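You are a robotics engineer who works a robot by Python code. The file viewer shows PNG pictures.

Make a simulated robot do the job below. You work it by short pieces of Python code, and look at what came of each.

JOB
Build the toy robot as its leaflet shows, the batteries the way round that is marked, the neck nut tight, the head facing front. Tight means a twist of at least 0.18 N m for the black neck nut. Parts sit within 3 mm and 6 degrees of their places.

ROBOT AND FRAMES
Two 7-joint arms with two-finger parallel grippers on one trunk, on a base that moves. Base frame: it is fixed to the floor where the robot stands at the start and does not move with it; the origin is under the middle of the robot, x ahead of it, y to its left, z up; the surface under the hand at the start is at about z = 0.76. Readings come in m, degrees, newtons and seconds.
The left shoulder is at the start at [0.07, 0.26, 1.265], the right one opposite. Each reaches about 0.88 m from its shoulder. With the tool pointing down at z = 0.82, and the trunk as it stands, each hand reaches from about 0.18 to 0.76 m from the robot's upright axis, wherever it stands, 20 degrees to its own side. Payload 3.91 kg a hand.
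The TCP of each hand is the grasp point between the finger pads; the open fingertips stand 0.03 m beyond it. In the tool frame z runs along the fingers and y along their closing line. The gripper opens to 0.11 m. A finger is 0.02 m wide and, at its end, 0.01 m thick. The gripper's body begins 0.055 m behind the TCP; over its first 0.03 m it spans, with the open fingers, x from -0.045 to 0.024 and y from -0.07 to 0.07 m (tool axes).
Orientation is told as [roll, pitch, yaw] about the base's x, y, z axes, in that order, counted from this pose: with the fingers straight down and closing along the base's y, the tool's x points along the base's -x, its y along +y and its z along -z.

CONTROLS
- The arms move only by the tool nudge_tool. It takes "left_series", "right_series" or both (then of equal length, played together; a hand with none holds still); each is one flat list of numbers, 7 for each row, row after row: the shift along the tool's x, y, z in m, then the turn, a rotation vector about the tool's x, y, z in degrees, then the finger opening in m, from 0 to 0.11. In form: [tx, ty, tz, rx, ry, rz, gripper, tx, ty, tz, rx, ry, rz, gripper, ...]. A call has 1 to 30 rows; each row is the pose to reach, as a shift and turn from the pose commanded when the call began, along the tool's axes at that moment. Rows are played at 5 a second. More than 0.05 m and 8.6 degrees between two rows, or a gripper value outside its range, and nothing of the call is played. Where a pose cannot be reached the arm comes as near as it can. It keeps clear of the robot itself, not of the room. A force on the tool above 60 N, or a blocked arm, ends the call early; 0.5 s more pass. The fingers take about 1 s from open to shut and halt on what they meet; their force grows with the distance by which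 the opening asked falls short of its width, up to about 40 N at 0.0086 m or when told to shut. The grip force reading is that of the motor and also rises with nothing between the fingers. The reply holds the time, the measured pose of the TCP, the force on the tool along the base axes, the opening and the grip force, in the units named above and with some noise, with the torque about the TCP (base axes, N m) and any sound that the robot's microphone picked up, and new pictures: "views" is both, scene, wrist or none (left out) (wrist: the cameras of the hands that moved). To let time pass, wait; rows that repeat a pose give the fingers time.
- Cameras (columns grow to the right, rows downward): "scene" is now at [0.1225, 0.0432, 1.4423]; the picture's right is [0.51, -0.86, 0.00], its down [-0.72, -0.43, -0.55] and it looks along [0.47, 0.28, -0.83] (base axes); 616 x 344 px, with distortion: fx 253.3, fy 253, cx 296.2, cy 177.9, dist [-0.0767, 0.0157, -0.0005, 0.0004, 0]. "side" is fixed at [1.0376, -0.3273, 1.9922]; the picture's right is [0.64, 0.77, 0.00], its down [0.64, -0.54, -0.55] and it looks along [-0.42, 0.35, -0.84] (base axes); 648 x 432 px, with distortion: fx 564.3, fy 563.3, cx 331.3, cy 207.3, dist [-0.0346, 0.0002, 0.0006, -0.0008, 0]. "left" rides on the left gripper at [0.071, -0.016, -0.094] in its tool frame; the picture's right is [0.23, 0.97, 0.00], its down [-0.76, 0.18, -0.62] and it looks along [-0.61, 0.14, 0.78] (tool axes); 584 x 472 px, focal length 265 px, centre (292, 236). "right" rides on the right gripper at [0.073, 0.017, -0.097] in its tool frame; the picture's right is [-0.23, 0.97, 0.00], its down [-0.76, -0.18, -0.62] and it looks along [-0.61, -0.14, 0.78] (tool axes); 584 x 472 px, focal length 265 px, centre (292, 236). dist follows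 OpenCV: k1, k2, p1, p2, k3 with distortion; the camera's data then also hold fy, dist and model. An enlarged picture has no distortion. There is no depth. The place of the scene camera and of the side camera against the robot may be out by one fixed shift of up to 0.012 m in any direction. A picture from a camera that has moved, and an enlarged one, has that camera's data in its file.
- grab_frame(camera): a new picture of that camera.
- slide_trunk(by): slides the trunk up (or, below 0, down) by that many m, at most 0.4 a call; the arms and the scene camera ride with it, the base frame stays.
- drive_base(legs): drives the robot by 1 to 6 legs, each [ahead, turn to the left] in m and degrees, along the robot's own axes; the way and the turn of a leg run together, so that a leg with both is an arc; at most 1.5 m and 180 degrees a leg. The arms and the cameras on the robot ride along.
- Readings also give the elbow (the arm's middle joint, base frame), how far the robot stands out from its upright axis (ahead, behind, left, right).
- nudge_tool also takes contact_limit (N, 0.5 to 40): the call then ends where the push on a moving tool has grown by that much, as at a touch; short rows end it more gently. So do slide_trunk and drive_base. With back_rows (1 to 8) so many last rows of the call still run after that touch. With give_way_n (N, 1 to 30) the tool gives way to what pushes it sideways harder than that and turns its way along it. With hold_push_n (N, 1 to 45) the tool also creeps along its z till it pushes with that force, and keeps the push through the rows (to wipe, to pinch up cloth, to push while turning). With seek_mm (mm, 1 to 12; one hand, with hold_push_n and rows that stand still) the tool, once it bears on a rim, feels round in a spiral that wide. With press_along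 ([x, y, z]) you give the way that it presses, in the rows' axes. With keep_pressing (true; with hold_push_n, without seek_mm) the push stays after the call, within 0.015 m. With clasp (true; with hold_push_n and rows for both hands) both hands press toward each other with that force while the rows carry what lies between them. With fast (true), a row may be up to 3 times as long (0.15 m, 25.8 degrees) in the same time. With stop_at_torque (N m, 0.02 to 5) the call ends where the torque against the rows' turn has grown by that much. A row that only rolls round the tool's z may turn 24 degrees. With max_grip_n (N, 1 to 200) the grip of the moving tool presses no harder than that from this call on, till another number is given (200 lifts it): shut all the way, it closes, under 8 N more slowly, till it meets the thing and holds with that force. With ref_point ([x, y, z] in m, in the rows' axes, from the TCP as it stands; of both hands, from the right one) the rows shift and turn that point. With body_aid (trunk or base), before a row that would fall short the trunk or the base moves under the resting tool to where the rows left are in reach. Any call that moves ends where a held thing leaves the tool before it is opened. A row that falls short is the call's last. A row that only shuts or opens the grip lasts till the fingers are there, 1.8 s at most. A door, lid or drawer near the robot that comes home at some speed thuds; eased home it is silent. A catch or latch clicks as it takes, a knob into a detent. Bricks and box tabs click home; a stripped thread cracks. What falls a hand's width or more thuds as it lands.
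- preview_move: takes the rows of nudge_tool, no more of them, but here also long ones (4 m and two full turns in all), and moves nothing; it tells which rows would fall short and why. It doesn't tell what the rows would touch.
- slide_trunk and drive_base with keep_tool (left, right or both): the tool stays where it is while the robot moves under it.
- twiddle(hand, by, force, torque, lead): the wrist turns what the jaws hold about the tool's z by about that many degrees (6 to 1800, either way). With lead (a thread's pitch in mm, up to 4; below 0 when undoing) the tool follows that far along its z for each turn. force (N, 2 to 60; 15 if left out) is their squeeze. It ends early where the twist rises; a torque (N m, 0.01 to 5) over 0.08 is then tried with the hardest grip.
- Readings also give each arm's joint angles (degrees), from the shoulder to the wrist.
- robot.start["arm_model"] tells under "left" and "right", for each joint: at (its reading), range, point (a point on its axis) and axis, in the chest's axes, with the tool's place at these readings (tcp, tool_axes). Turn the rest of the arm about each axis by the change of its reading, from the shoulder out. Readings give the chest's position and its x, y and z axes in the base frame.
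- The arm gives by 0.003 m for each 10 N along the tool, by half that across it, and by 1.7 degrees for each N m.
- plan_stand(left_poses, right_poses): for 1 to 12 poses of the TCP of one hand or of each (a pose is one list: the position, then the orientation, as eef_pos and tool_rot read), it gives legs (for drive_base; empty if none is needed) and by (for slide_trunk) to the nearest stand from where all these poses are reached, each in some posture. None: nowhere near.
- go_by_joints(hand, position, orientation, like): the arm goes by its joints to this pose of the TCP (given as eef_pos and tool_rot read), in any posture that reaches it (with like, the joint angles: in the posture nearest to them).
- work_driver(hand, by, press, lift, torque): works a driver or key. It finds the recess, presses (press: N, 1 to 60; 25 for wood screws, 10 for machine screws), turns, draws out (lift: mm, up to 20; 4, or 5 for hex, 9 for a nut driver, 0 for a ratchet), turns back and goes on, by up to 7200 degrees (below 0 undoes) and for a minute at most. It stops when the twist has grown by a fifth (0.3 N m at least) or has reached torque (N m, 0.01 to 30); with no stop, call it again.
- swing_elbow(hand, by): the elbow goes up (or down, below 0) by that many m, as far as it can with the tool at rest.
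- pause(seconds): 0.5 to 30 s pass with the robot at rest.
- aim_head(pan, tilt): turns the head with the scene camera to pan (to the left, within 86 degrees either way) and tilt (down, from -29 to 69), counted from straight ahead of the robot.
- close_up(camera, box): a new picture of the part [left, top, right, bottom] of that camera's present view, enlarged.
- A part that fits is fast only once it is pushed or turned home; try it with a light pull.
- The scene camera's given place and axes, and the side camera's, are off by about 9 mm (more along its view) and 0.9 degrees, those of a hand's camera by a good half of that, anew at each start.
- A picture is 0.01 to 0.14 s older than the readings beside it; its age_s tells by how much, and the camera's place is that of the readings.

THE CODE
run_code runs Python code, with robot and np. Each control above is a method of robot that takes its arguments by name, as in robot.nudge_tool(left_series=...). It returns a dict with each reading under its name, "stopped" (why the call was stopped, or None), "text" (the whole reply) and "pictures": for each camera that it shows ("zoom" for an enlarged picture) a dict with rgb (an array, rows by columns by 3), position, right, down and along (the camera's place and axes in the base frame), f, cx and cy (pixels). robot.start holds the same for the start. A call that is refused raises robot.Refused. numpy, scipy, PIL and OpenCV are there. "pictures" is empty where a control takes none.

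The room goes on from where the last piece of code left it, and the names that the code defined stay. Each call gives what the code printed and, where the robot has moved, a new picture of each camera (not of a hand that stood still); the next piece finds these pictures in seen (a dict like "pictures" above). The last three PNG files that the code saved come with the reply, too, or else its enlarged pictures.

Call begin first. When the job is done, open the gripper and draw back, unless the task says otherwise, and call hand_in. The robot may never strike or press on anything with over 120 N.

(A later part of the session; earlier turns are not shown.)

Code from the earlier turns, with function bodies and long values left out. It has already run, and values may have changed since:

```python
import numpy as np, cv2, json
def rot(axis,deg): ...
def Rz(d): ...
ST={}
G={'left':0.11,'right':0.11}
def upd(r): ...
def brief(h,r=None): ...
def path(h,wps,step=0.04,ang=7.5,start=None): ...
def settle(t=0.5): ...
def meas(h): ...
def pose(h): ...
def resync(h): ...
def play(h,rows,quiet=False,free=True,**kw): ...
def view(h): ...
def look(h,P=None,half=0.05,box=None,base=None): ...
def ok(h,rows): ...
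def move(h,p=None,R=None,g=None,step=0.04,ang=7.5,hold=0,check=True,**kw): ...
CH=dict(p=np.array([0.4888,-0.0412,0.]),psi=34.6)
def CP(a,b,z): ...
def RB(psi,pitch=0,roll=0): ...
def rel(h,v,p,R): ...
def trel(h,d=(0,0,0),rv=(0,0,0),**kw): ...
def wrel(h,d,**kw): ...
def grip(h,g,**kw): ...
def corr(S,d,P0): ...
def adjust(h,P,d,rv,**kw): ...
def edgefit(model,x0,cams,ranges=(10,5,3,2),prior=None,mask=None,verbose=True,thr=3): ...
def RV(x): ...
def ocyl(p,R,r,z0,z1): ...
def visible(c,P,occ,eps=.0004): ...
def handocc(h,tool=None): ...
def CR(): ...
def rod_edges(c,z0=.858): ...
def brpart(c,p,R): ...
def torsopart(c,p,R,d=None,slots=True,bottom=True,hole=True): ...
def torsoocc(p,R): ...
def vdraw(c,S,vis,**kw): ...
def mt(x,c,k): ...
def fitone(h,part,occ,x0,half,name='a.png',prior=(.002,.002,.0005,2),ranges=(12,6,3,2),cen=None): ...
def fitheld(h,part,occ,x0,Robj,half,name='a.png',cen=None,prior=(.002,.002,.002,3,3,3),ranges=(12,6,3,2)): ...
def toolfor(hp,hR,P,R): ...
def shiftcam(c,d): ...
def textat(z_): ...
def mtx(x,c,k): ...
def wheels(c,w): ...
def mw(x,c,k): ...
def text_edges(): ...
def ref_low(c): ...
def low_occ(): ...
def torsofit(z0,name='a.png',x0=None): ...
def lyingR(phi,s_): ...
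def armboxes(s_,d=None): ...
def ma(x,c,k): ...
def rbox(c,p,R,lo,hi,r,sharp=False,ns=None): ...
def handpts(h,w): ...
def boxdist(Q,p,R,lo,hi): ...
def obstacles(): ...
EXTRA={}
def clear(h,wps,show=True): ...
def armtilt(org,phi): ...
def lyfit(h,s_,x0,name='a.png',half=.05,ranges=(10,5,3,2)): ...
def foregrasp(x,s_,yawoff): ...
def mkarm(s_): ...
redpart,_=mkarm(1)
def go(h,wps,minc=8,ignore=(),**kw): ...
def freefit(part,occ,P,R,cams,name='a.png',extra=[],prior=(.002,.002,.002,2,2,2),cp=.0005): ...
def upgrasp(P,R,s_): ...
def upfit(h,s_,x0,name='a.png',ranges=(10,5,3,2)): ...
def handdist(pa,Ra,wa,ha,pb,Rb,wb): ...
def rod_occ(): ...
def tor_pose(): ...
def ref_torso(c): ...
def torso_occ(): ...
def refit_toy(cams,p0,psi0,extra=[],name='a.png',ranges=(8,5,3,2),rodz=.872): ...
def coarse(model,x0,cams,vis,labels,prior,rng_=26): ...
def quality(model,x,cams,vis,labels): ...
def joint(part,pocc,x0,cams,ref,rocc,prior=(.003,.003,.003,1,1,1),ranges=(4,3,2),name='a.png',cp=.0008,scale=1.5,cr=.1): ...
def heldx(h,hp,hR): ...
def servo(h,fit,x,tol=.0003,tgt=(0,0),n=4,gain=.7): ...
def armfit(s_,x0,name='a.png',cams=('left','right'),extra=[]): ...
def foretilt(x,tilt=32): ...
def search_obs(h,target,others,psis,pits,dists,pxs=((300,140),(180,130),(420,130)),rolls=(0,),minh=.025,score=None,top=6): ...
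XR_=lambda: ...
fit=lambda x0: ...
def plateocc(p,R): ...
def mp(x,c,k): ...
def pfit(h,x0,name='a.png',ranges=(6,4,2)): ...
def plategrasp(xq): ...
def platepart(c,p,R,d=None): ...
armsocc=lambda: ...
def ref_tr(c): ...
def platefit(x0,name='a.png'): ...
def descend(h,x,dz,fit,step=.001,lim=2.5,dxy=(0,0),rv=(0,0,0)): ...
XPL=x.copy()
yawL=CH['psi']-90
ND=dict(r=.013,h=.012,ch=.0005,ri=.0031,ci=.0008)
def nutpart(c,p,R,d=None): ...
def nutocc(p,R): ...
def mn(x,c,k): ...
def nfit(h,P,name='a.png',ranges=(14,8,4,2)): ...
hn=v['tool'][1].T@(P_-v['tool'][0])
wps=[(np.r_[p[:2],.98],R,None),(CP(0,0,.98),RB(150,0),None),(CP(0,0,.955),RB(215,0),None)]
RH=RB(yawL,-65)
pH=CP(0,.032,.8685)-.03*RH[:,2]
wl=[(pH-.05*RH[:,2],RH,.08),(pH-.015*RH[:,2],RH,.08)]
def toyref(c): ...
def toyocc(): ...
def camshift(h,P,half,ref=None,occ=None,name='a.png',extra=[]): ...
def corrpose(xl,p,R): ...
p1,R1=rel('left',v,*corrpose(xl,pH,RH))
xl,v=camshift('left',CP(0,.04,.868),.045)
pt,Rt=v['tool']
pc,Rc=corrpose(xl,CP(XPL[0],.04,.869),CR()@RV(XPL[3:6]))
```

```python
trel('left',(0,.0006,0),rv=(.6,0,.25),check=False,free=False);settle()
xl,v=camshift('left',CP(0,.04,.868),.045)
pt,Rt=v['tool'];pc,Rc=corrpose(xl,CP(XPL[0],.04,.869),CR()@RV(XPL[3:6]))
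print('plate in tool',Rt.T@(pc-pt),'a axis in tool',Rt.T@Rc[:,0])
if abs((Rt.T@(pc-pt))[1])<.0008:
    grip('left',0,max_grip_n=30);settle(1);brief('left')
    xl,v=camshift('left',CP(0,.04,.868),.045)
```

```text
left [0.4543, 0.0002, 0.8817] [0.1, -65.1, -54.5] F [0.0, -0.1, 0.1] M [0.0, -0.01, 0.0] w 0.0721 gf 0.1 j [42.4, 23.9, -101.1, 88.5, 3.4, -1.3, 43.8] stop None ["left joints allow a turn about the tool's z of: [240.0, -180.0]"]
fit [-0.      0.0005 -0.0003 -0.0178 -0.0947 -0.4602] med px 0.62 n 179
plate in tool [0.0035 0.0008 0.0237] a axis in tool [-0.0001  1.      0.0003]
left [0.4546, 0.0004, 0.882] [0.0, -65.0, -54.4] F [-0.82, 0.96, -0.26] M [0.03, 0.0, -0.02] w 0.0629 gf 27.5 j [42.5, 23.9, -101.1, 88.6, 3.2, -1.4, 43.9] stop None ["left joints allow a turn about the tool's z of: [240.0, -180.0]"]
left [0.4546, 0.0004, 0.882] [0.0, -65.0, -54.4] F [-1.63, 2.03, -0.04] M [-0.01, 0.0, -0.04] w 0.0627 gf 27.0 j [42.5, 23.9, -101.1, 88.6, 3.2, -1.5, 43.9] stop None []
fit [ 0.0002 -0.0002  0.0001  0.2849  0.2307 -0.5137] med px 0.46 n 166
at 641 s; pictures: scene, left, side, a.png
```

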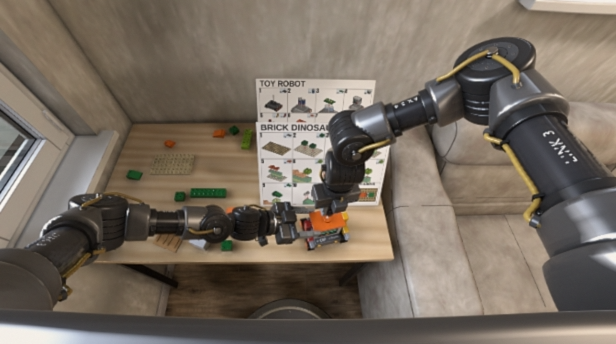

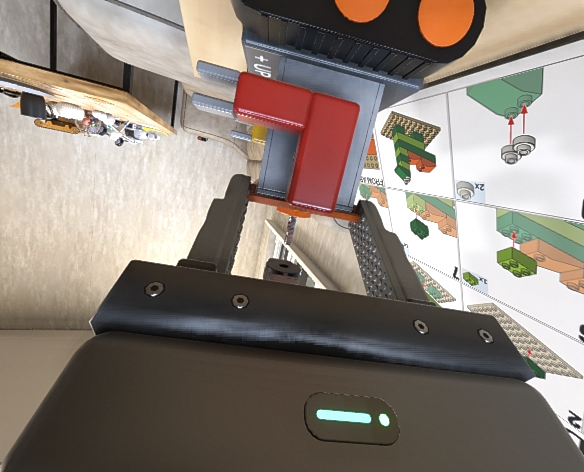

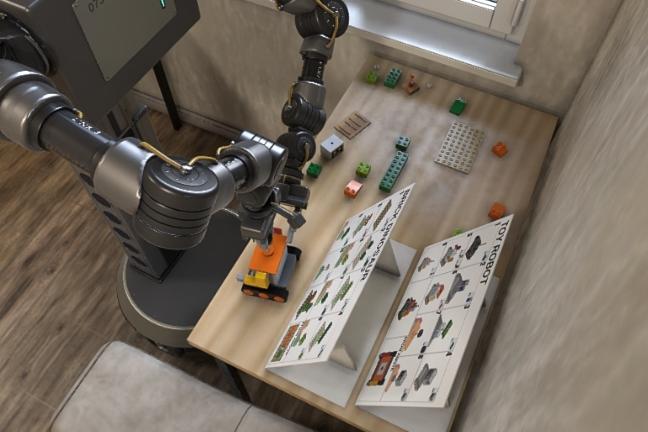

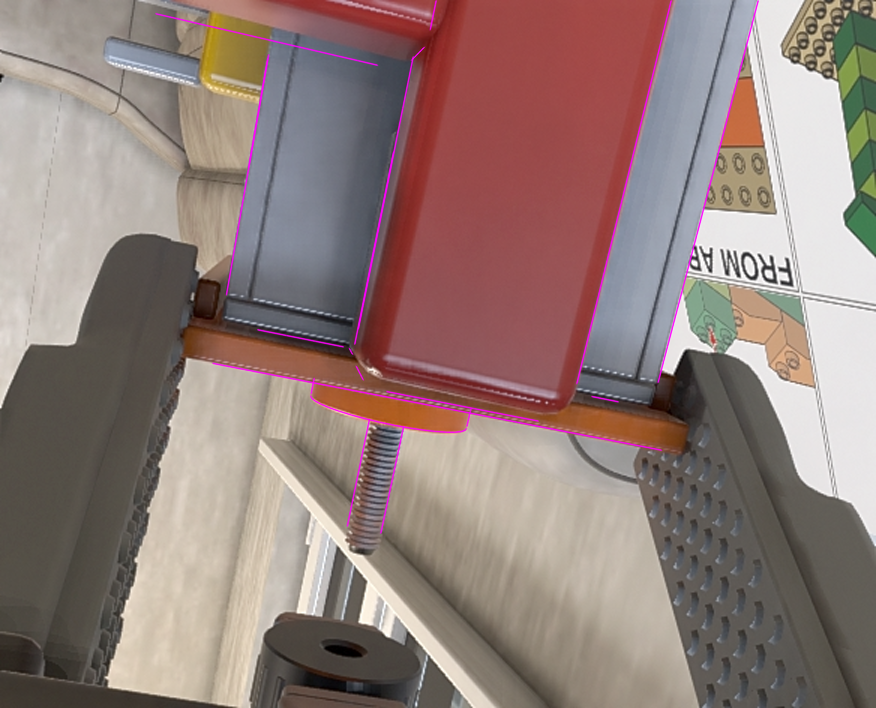

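```python
wrel('left',.0006*CR()[:,1],check=False,free=False,quiet=True);settle(1);print('left F',ST['left_mean force'])
nutpart0=nutpart
def nutpart2(c,p,R):
    cam=R.T@(c['position']-p)
    if cam[2]>-ND['h']/2: return nutpart0(c,p,R)
    return nutpart0(c,p-R[:,2]*ND['h'],R@np.diag([1,-1,-1]))
def nutocc(p,R): return [ocyl(p,R,ND['r']-.0012,-ND['h']+.0012,-.0012)]
def rodref(c):
    S=rod_edges(c,.883)
    return S+platepart(c,CP(*XPL[:3]),CR()@RV(XPL[3:6]))[4:-1]
def nutfit(x0,name='a.png'):
    return joint(nutpart2,nutocc,x0,[look('left',CP(0,0,.905),.03),look('right',CP(0,0,(x0[2]+.882)/2),.03)],rodref,toyocc(),prior=(.003,.003,.003,.3,.3,.01),name=name,cp=.001)
hR=Rz(0);pt,Rt=meas('right');xN=np.r_[CR().T@(pt+Rt@hn-CH['p']),0,0,0];print(xN,ST['right_tool_rot'])
d=np.r_[-xN[:2],.9055+.0129+.004-xN[2]]
r=adjust('right',CP(*xN[:3]),d,(0,0,0),step=.004,contact_limit=2.5);settle()
pt,Rt=meas('right');xN=nutfit(np.r_[CR().T@(pt+Rt@hn-CH['p']),0,0,0])
```

```text
left F [-0.33, 0.29, -0.11]
[ 0.     -0.0007  0.9356  0.      0.      0.    ] [0.1, -0.1, -145.0]
right [0.4904, -0.0471, 0.9413] [0.1, -0.1, -145.0] F [0.4, 0.6, -0.8] M [-0.03, -0.03, 0.0] w 0.0266 gf 21.7 j [86.0, 8.9, -124.6, 103.5, -56.4, -11.5, -9.9] stop None ["right joints allow a turn about the tool's z of: [190.0, -170.0]"]
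pose mm [  0.01   1.67 923.22] deg [-0.13 -0.4  -0.  ] cam [[1.0, -0.8, 0.1], [0.4, -0.1, -1.1]] q [0.86, 0.89, 0.88, 0.88]
at 644 s; pictures: scene, right, side, a.png
```

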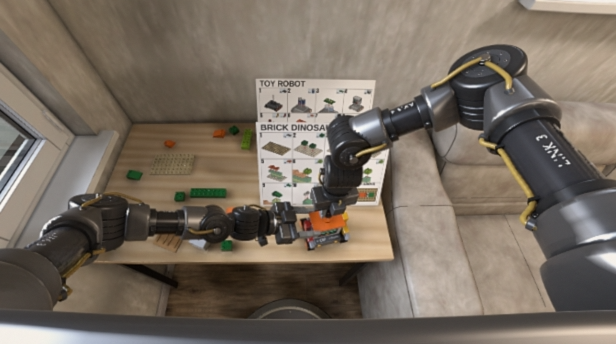

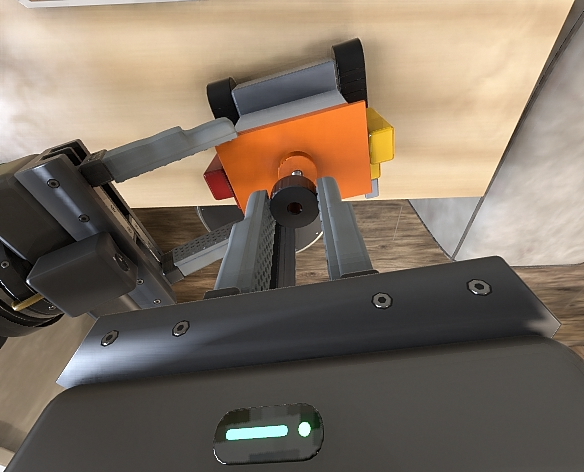

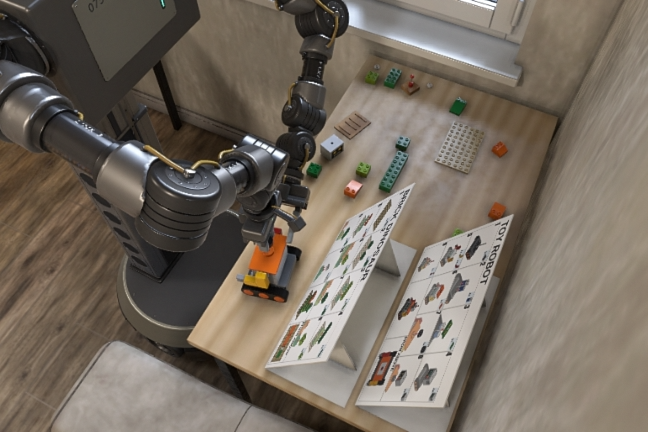

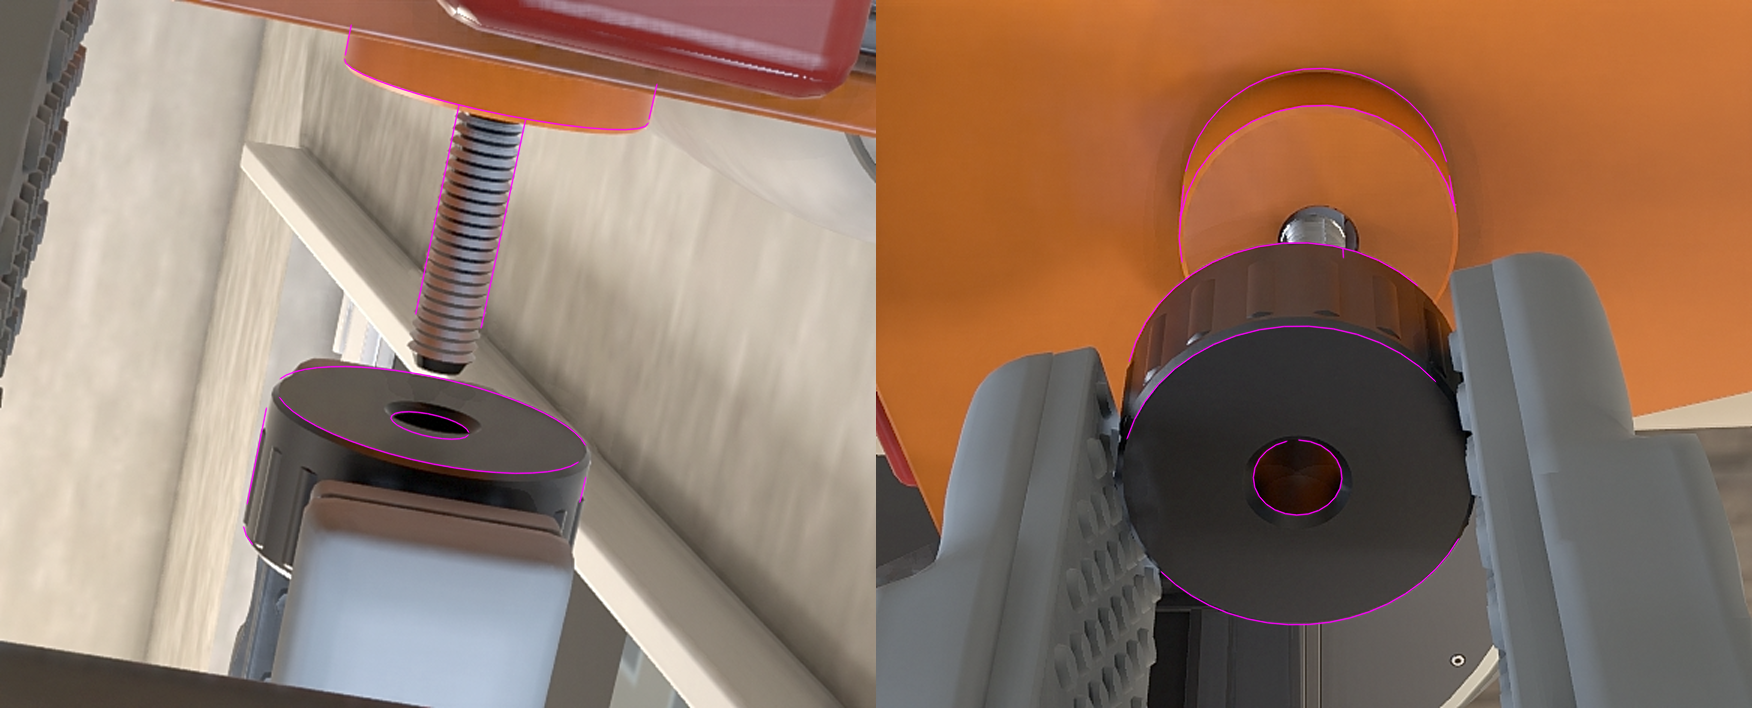

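```python
XPL[1]=-.0002
d=np.r_[-xN[0],-.002,.9055+.0129+.0015-xN[2]]
r=adjust('right',CP(*xN[:3]),d,(0,0,0),step=.002,contact_limit=2.5,free=False);settle()
xN=nutfit(np.r_[0,0,xN[2]+d[2],0,0,0])
xN=servo('right',nutfit,xN,tol=.0003);brief('right')
```

```text
right [0.4915, -0.05, 0.9391] [0.1, -0.1, -145.0] F [0.0, 0.7, -0.6] M [-0.01, -0.02, -0.02] w 0.0266 gf 22.5 j [85.6, 9.2, -124.9, 103.2, -56.1, -11.8, -10.4] stop None ["right joints allow a turn about the tool's z of: [190.0, -170.0]"]
pose mm [  0.02  -0.47 918.97] deg [-0.13 -0.36 -0.  ] cam [[1.0, -0.9, 0.4], [0.1, -0.4, 0.2]] q [0.85, 0.81, 0.89, 0.94]
pose mm [ -0.    -0.41 919.37] deg [-0.17 -0.51 -0.  ] cam [[0.8, -0.6, -0.0], [0.0, -0.2, -0.3]] q [0.89, 0.82, 0.89, 0.88]
pose mm [ -0.01  -0.41 919.38] deg [-0.16 -0.52 -0.  ] cam [[0.8, -0.7, -0.0], [-0.1, -0.2, -0.3]] q [0.89, 0.81, 0.93, 0.86]
pose mm [ -0.4    0.75 918.67] deg [-0.16 -0.52 -0.  ] cam [[1.0, -1.0, 0.4], [0.3, -0.4, -0.1]] q [0.85, 0.8, 0.92, 0.88]
pose mm [  0.75   0.46 918.48] deg [-0.15 -0.58 -0.  ] cam [[0.9, -0.8, 0.4], [0.2, -0.6, -0.3]] q [0.89, 0.87, 0.9, 0.91]
right [0.4911, -0.049, 0.9381] [0.1, -0.1, -145.0] F [-0.39, 0.05, -0.09] M [0.0, -0.02, 0.01] w 0.0266 gf 22.6 j [85.5, 9.0, -124.8, 102.9, -56.1, -11.7, -10.6] stop None []
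at 649 s; pictures: scene, right, side, a.png
```

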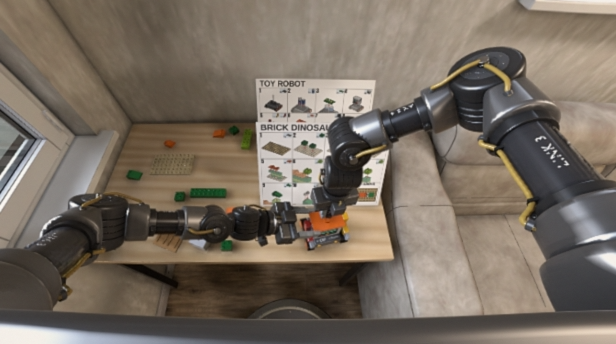

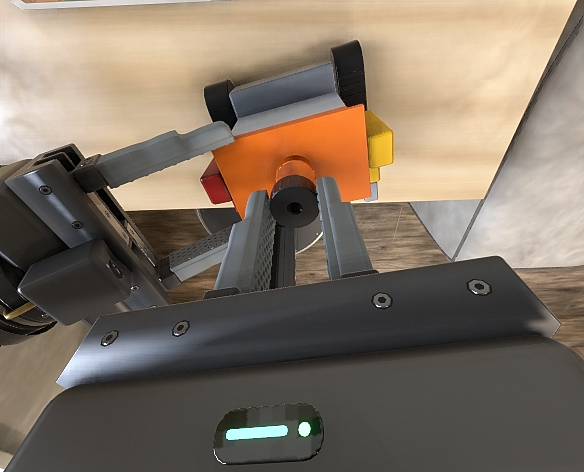

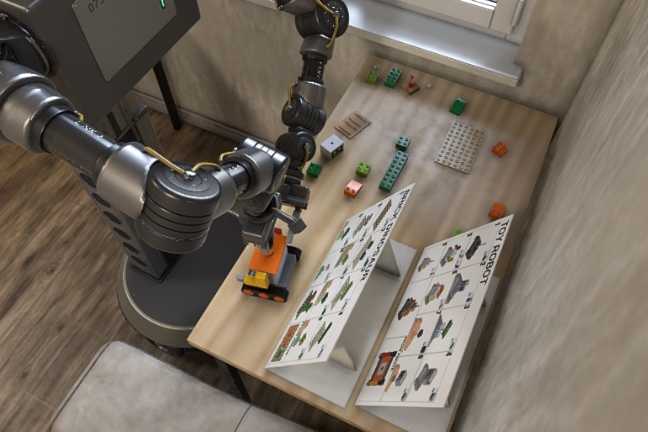

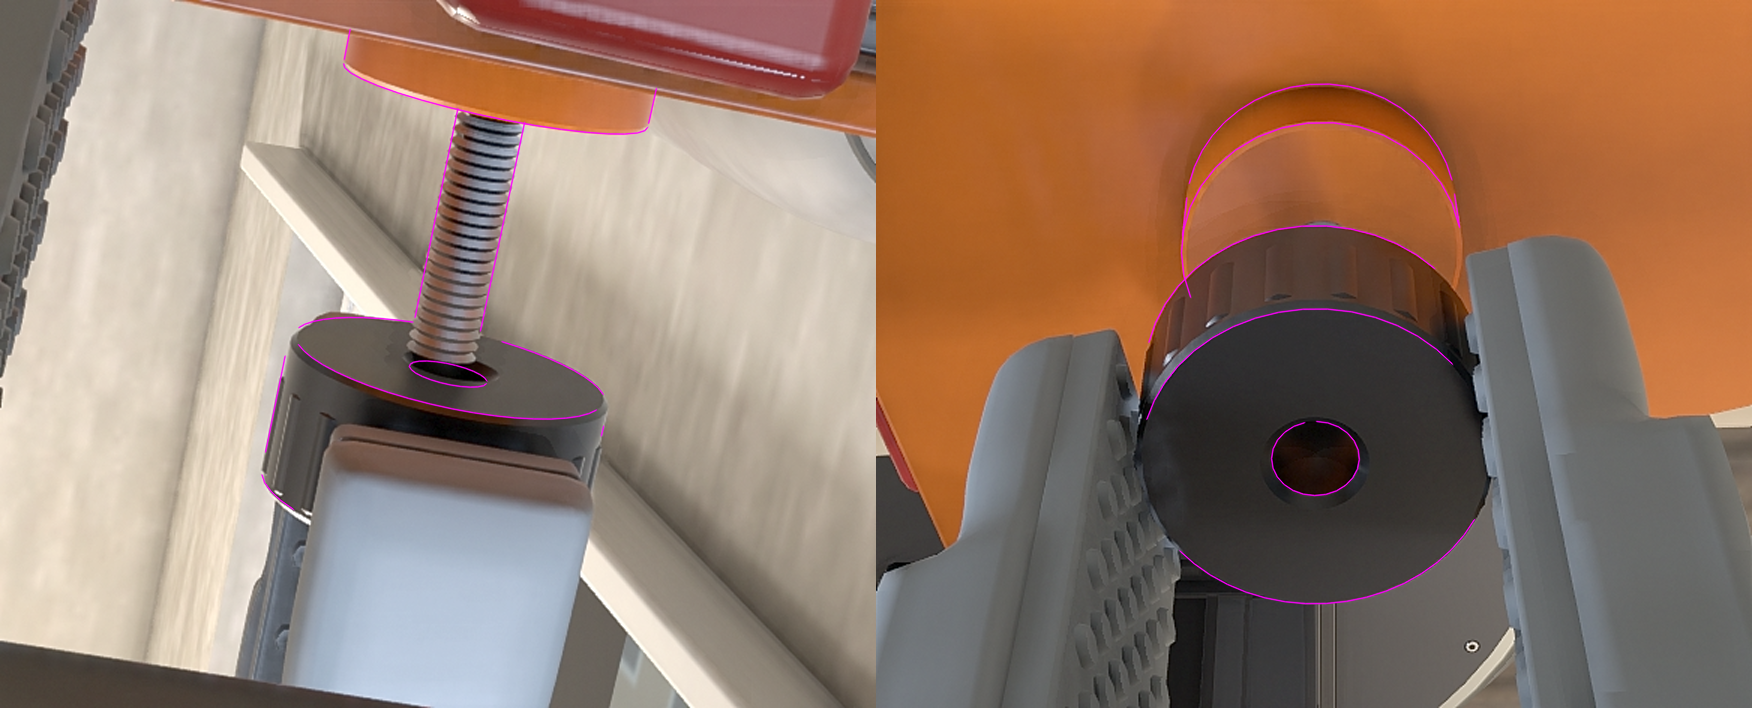

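```python
r=adjust('right',CP(*xN[:3]),(-.0005,-.0003,-.001),(0,0,0),step=.001,contact_limit=2.5,free=False,check=False,quiet=True);settle();print(ST['right_mean force'])
xN=nutfit(xN+[-.0005,-.0003,-.001,0,0,0])
if not r['stopped']:
    xN,r=descend('right',xN,.004,nutfit,step=.0005,dxy=-xN[:2]*.6)
print(ST['left_mean force'])
```

```text
[-0.13, 0.15, -0.14]
pose mm [  0.69  -0.56 918.3 ] deg [-0.16 -0.57 -0.  ] cam [[0.9, -0.8, 0.4], [-0.4, -0.5, -0.9]] q [0.86, 0.85, 0.95, 0.88]
free F [-0.3, 0.2, 0.26] M [-0.01, -0.01, 0.01] []
pose mm [ -0.06  -0.32 913.98] deg [-0.13 -0.52 -0.  ] cam [[0.9, -0.9, 0.4], [-0.2, -0.2, -0.3]] q [0.93, 0.88, 0.86, 0.89]
[-0.19, -0.08, 0.0]
at 653 s; pictures: scene, right, side, a.png
```

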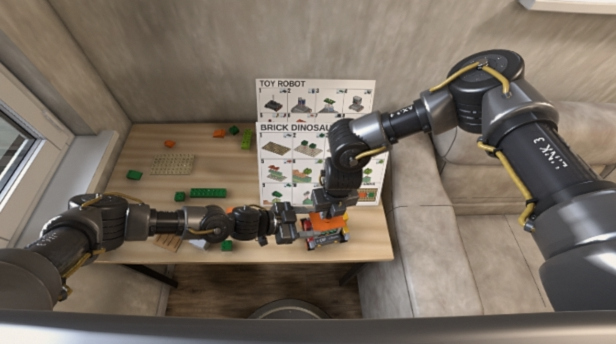

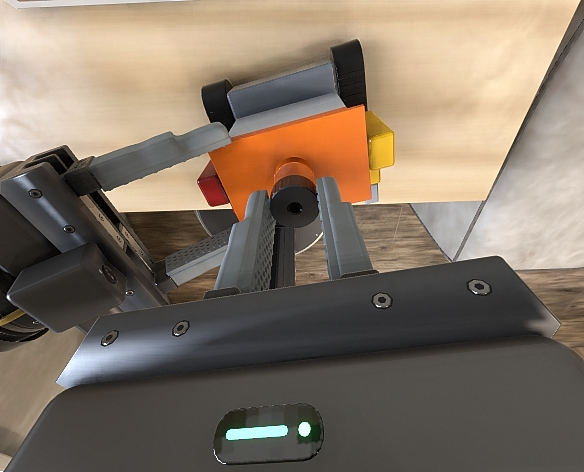

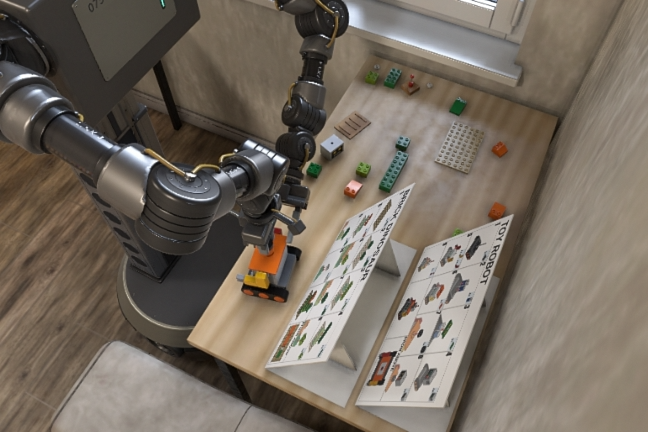

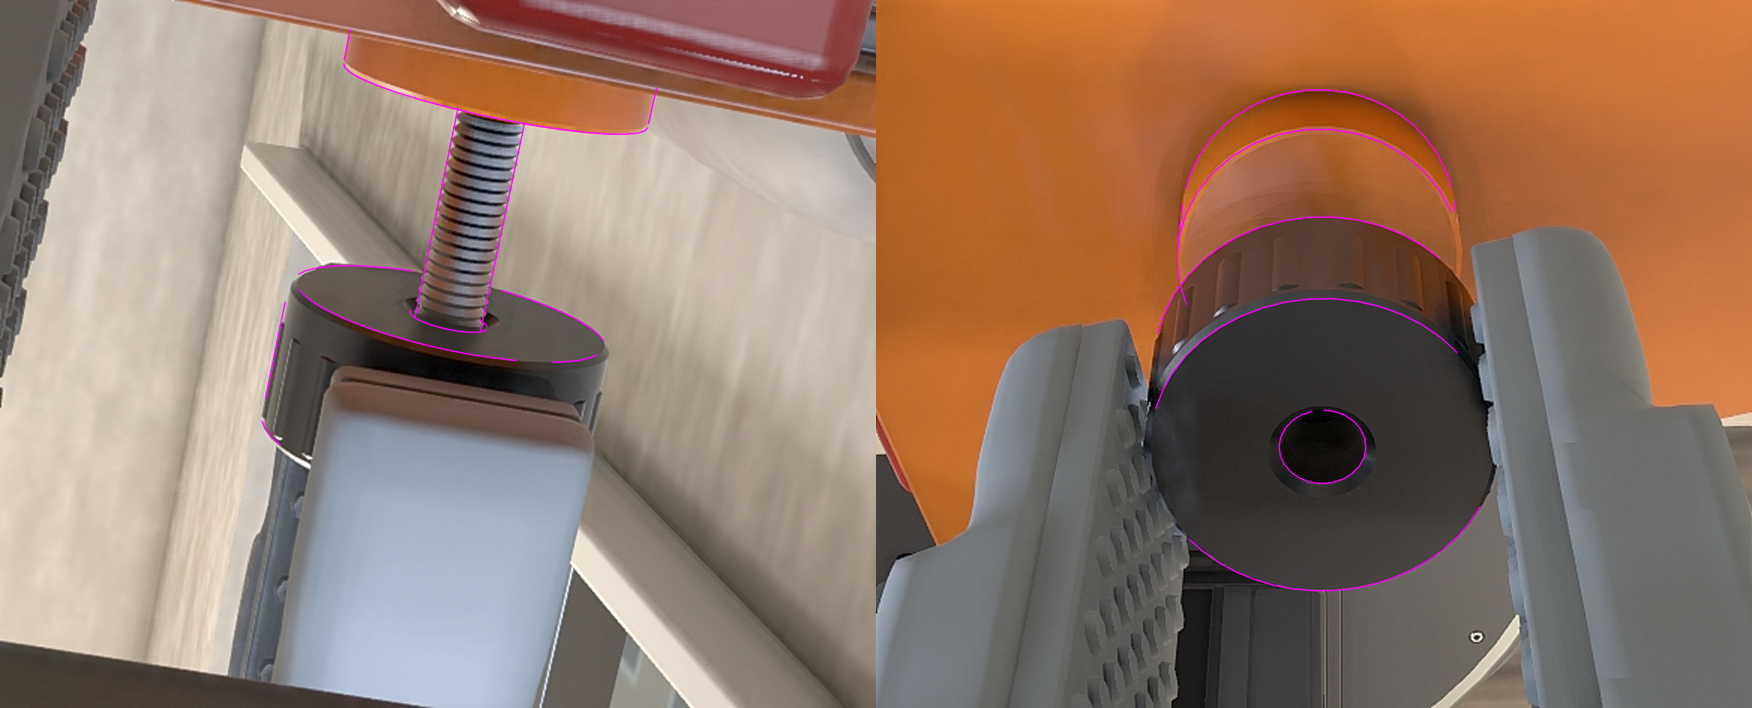

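```python
xN,r=descend('right',xN,.008,nutfit,step=.0005,dxy=(0,.0002))
print(ST['left_mean force'])
```

```text
free F [-0.14, 0.2, -0.23] M [0.01, 0.02, 0.01] []
pose mm [ -0.18  -0.26 906.03] deg [-0.13 -0.54 -0.  ] cam [[1.0, -0.9, 0.4], [-0.0, -0.6, -0.2]] q [0.91, 0.88, 0.95, 0.9]
[-0.16, 0.22, 0.22]
at 657 s; pictures: scene, right, side, a.png
```

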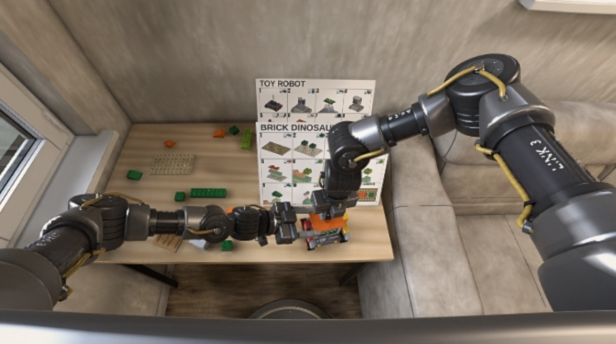

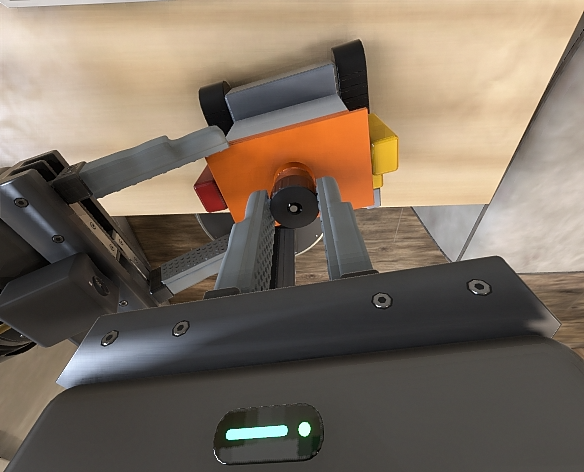

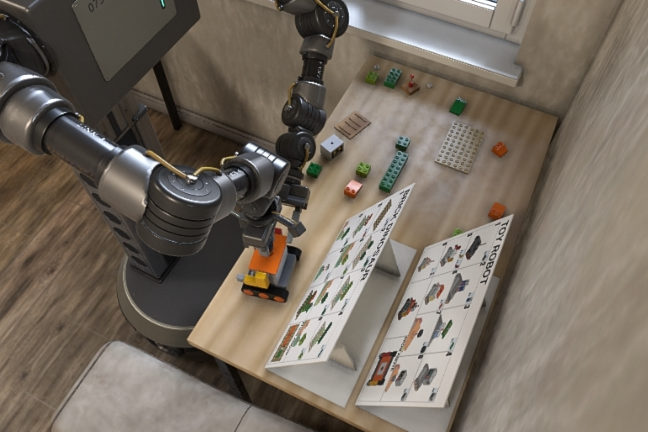

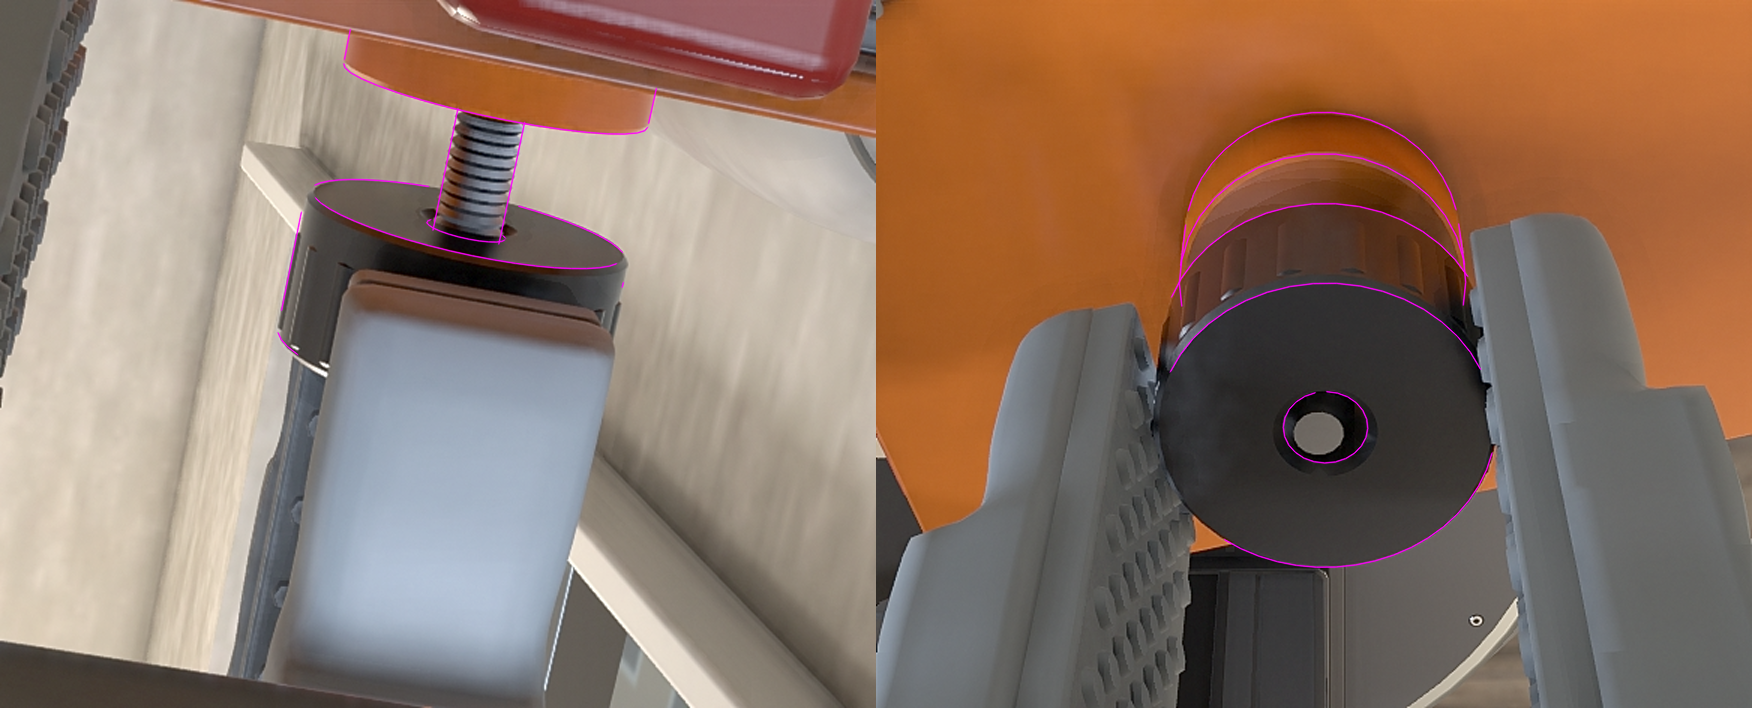

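```python
xN,r=descend('right',xN,.012,nutfit,step=.0005,dxy=(.0001,.0004))
print(ST['left_mean force'],r['text'][-600:])
```

```text
right [0.4911, -0.0491, 0.9181] [0.0, -0.2, -145.0] F [0.4, -1.6, -0.9] M [0.01, 0.03, -0.01] w 0.0266 gf 22.3 j [83.1, 8.8, -125.6, 100.3, -54.9, -12.7, -12.5] stop stopped in row 16 (right hand): the force on the tool changed by as much as was asked; the commanded pose now lies on the row's line, as far along as the tool got ["right joints allow a turn about the tool's z of: [190.0, -170.0]", "stopped in row 16 (right hand): the force on the tool changed by as much as was asked; the commanded pose now lies on the row's line, as far along as the tool got"]
stop F [-0.05, -0.99, -0.31] M [-0.02, 0.13, -0.01] []
pose mm [  0.09   0.02 898.53] deg [ 0.16 -0.27 -0.  ] cam [[0.6, -0.6, 0.3], [-0.1, -0.2, -0.4]] q [0.85, 0.94, 0.76, 0.88]
[0.0, 0.28, 0.26] .1, 8.8, -125.6, 100.3, -54.9, -12.7, -12.5]
right_elbow: [0.5803, -0.2159, 1.322]
right joints allow a turn about the tool's z of: [190.0, -170.0]
trunk travel left (down, up): [-0.894, 0.046]
robot x, y, heading: [0.0577, -0.1208, 23.0]
stands out: [0.528, 0.284, 0.459, 0.361]
chest position: [0.0579, -0.1194, 1.3834]
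chest axes: [[0.9219, 0.3874, -0.0002], [-0.3874, 0.9219, 0.0001], [0.0002, 0.0, 1.0]]
head pan, tilt: [-0.1, 57.9]
stopped in row 16 (right hand): the force on the tool changed by as much as was asked; the commanded pose now lies on the row's line, as far along as the tool got
at 661 s; pictures: scene, right, side, a.png
```

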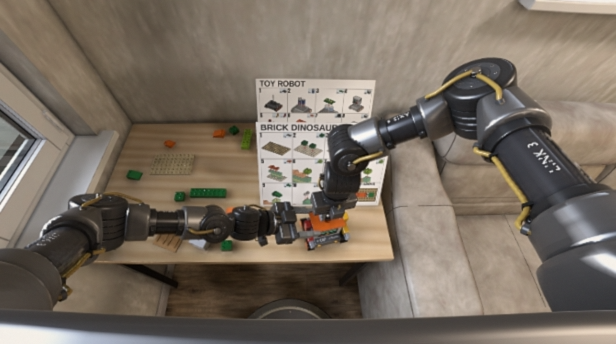

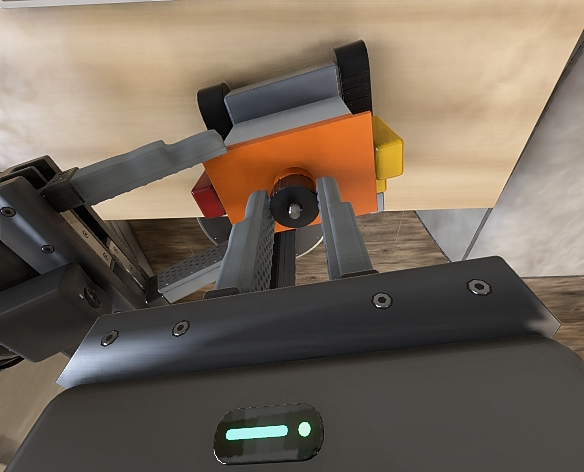

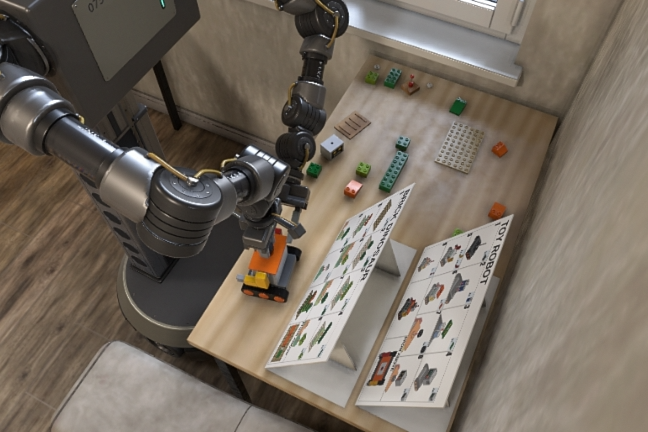

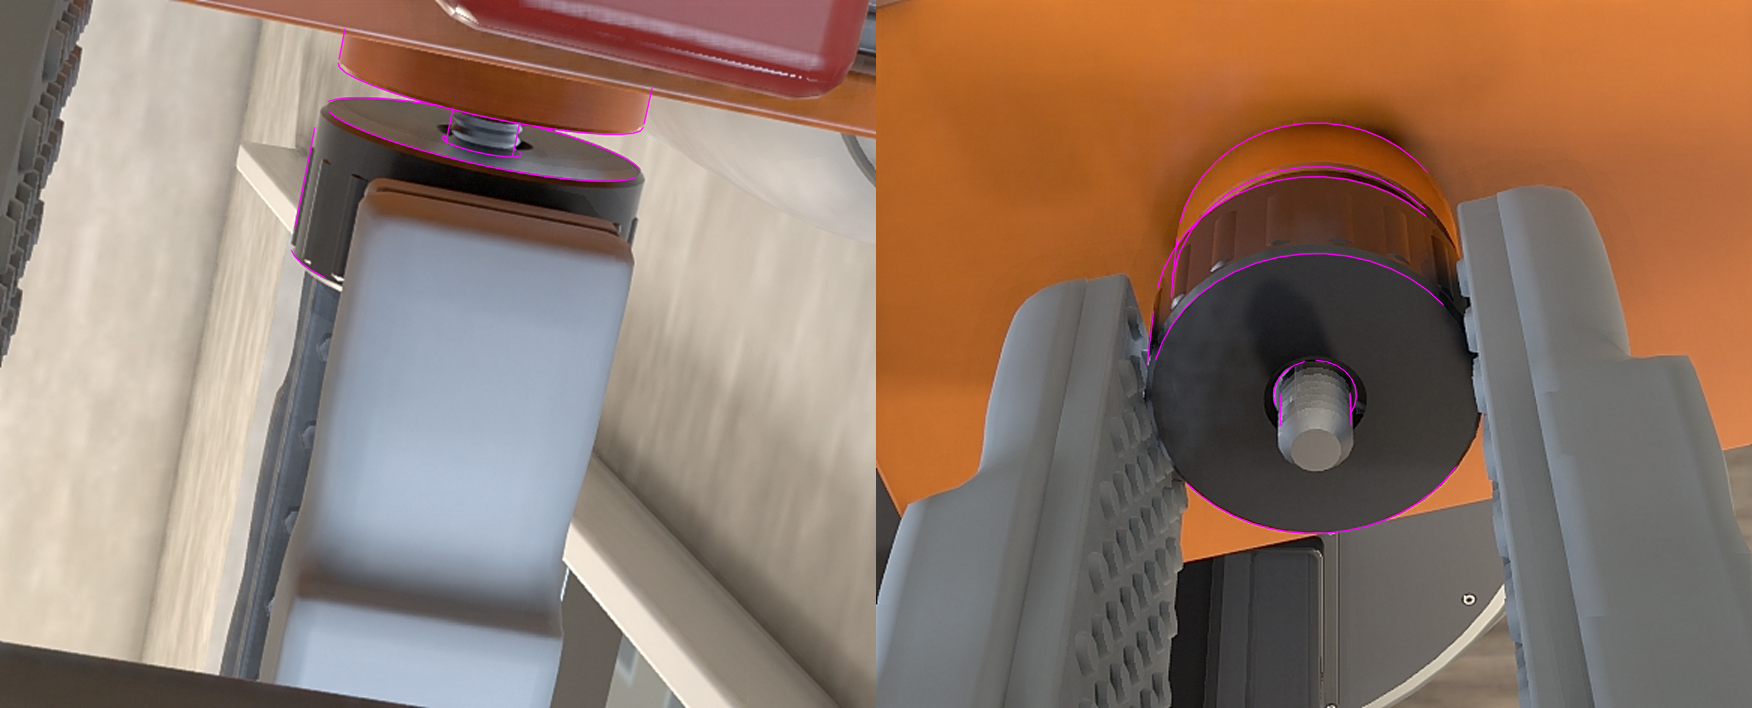

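```python
def FM(n=4,h='right'):
    F=[];M=[]
    for i in range(n):
        settle();F.append(ST[h+'_mean force']);M.append(ST[h+'_moment'])
    return np.round(np.mean(F,0),2),np.round(np.mean(M,0),3)
print(FM())
def turn(h,deg,lead=.001,per=12,extra=0,**kw):
    p,R=pose(h);n=int(np.ceil(abs(deg)/per));rows=[(p+R[:,2]*(lead*deg*i/n/360+extra*min(1,i/2)),R@rot([0,0,1],deg*i/n),G[h]) for i in range(1,n+1)]
    return play(h,rows,free=False,**kw)
r=turn('right',150,extra=.0004,stop_at_torque=.1);print(FM())
xN=nutfit(xN-[0,0,.0004,0,0,0])
```

```text
(array([ 0.19, -0.49,  0.48]), array([ 0.135,  0.148, -0.015]))
right [0.4913, -0.049, 0.9177] [-0.1, 0.1, 64.8] F [1.3, 0.5, -0.2] M [0.01, 0.06, 0.03] w 0.0266 gf 22.0 j [72.6, 14.0, -107.8, 98.1, -70.6, -19.8, 131.4] stop None ["right joints allow a turn about the tool's z of: [40.0, -320.0]"]
(array([1.32, 0.46, 0.4 ]), array([ 0.03 ,  0.18 , -0.012]))
pose mm [ -0.41  -0.7  898.38] deg [-0.02 -0.24 -0.  ] cam [[1.4, -1.1, 0.5], [-0.2, 0.9, -0.4]] q [0.9, 0.84, 0.65, 0.89]
at 668 s; pictures: scene, right, side, a.png
```

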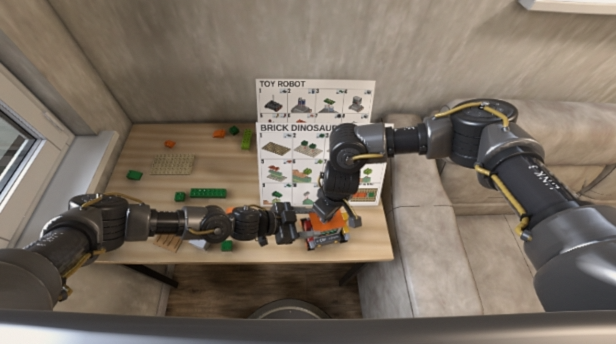

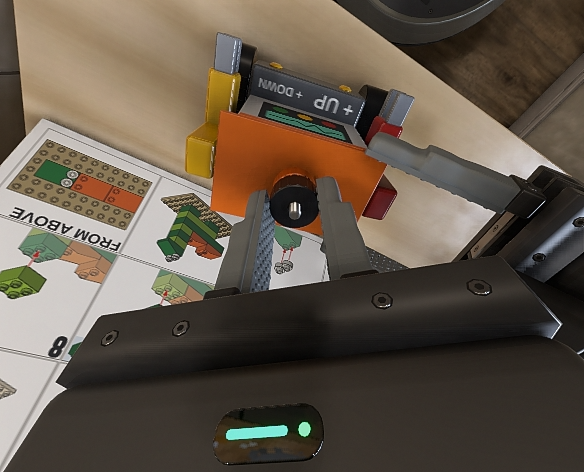

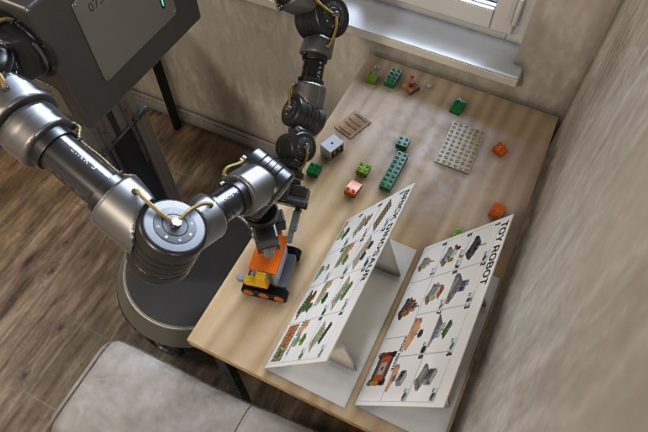

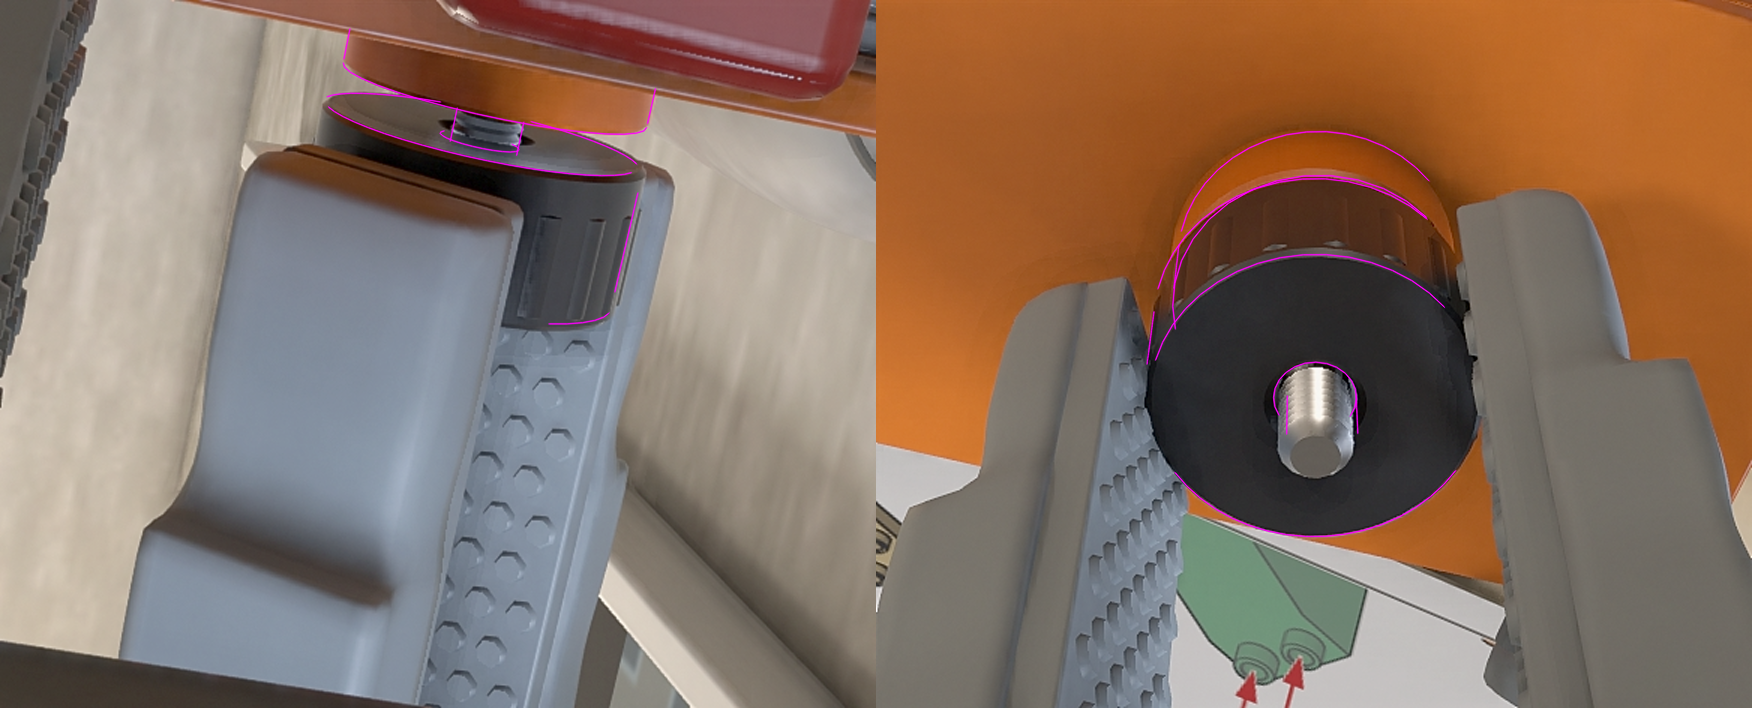

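```python
r=upd(robot.twiddle(hand='right',by=720,force=15,torque=.07,lead=1.0));print([l for l in r['text'].split('\n') if not l.startswith(('left_','chest','robot','stands','head','trunk'))])
settle();resync('right');G['right']=ST['right_grip_width'];brief('right');brief('left')
xN=nutfit(np.r_[0,0,xN[2]-.002,0,0,0])
```

```text
['time_s: 717.8', 'right_eef_pos: [0.4928, -0.0482, 0.9156]', 'right_tool_rot: [0.1, 0.3, 64.8]', 'right_ft_force: [0.6, -0.1, 0.6]', 'right_mean force: [0.15, 0.17, -0.13]', 'right_moment: [0.03, -0.01, -0.02]', 'right_grip_width: 0.0415', 'right_gripper_force: 0.1', 'right_joint angles: [62.2, 15.7, -90.9, 94.8, -83.6, -27.1, 125.8]', 'right_elbow: [0.5546, -0.2724, 1.2115]', 'fingers rolled: 720.0', 'strokes: 5']
right [0.4928, -0.0483, 0.9156] [0.1, 0.3, 64.8] F [0.89, 0.4, 0.17] M [-0.04, 0.02, 0.0] w 0.0415 gf 0.1 j [62.2, 15.7, -90.9, 94.8, -83.6, -27.1, 125.8] stop None []
left [0.4557, 0.0008, 0.8819] [0.1, -65.0, -54.4] F [0.96, 0.59, 0.09] M [0.01, -0.04, 0.02] w 0.0627 gf 27.5 j [42.3, 23.8, -101.1, 88.2, 3.4, -1.2, 43.8] stop None []
pose mm [  0.18  -0.45 896.96] deg [-0.51  0.07 -0.  ] cam [[1.9, -1.4, 0.6], [0.6, 1.6, -1.7]] q [0.84, 0.96, 0.86, 0.93]
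at 718 s; pictures: scene, right, side, a.png
```

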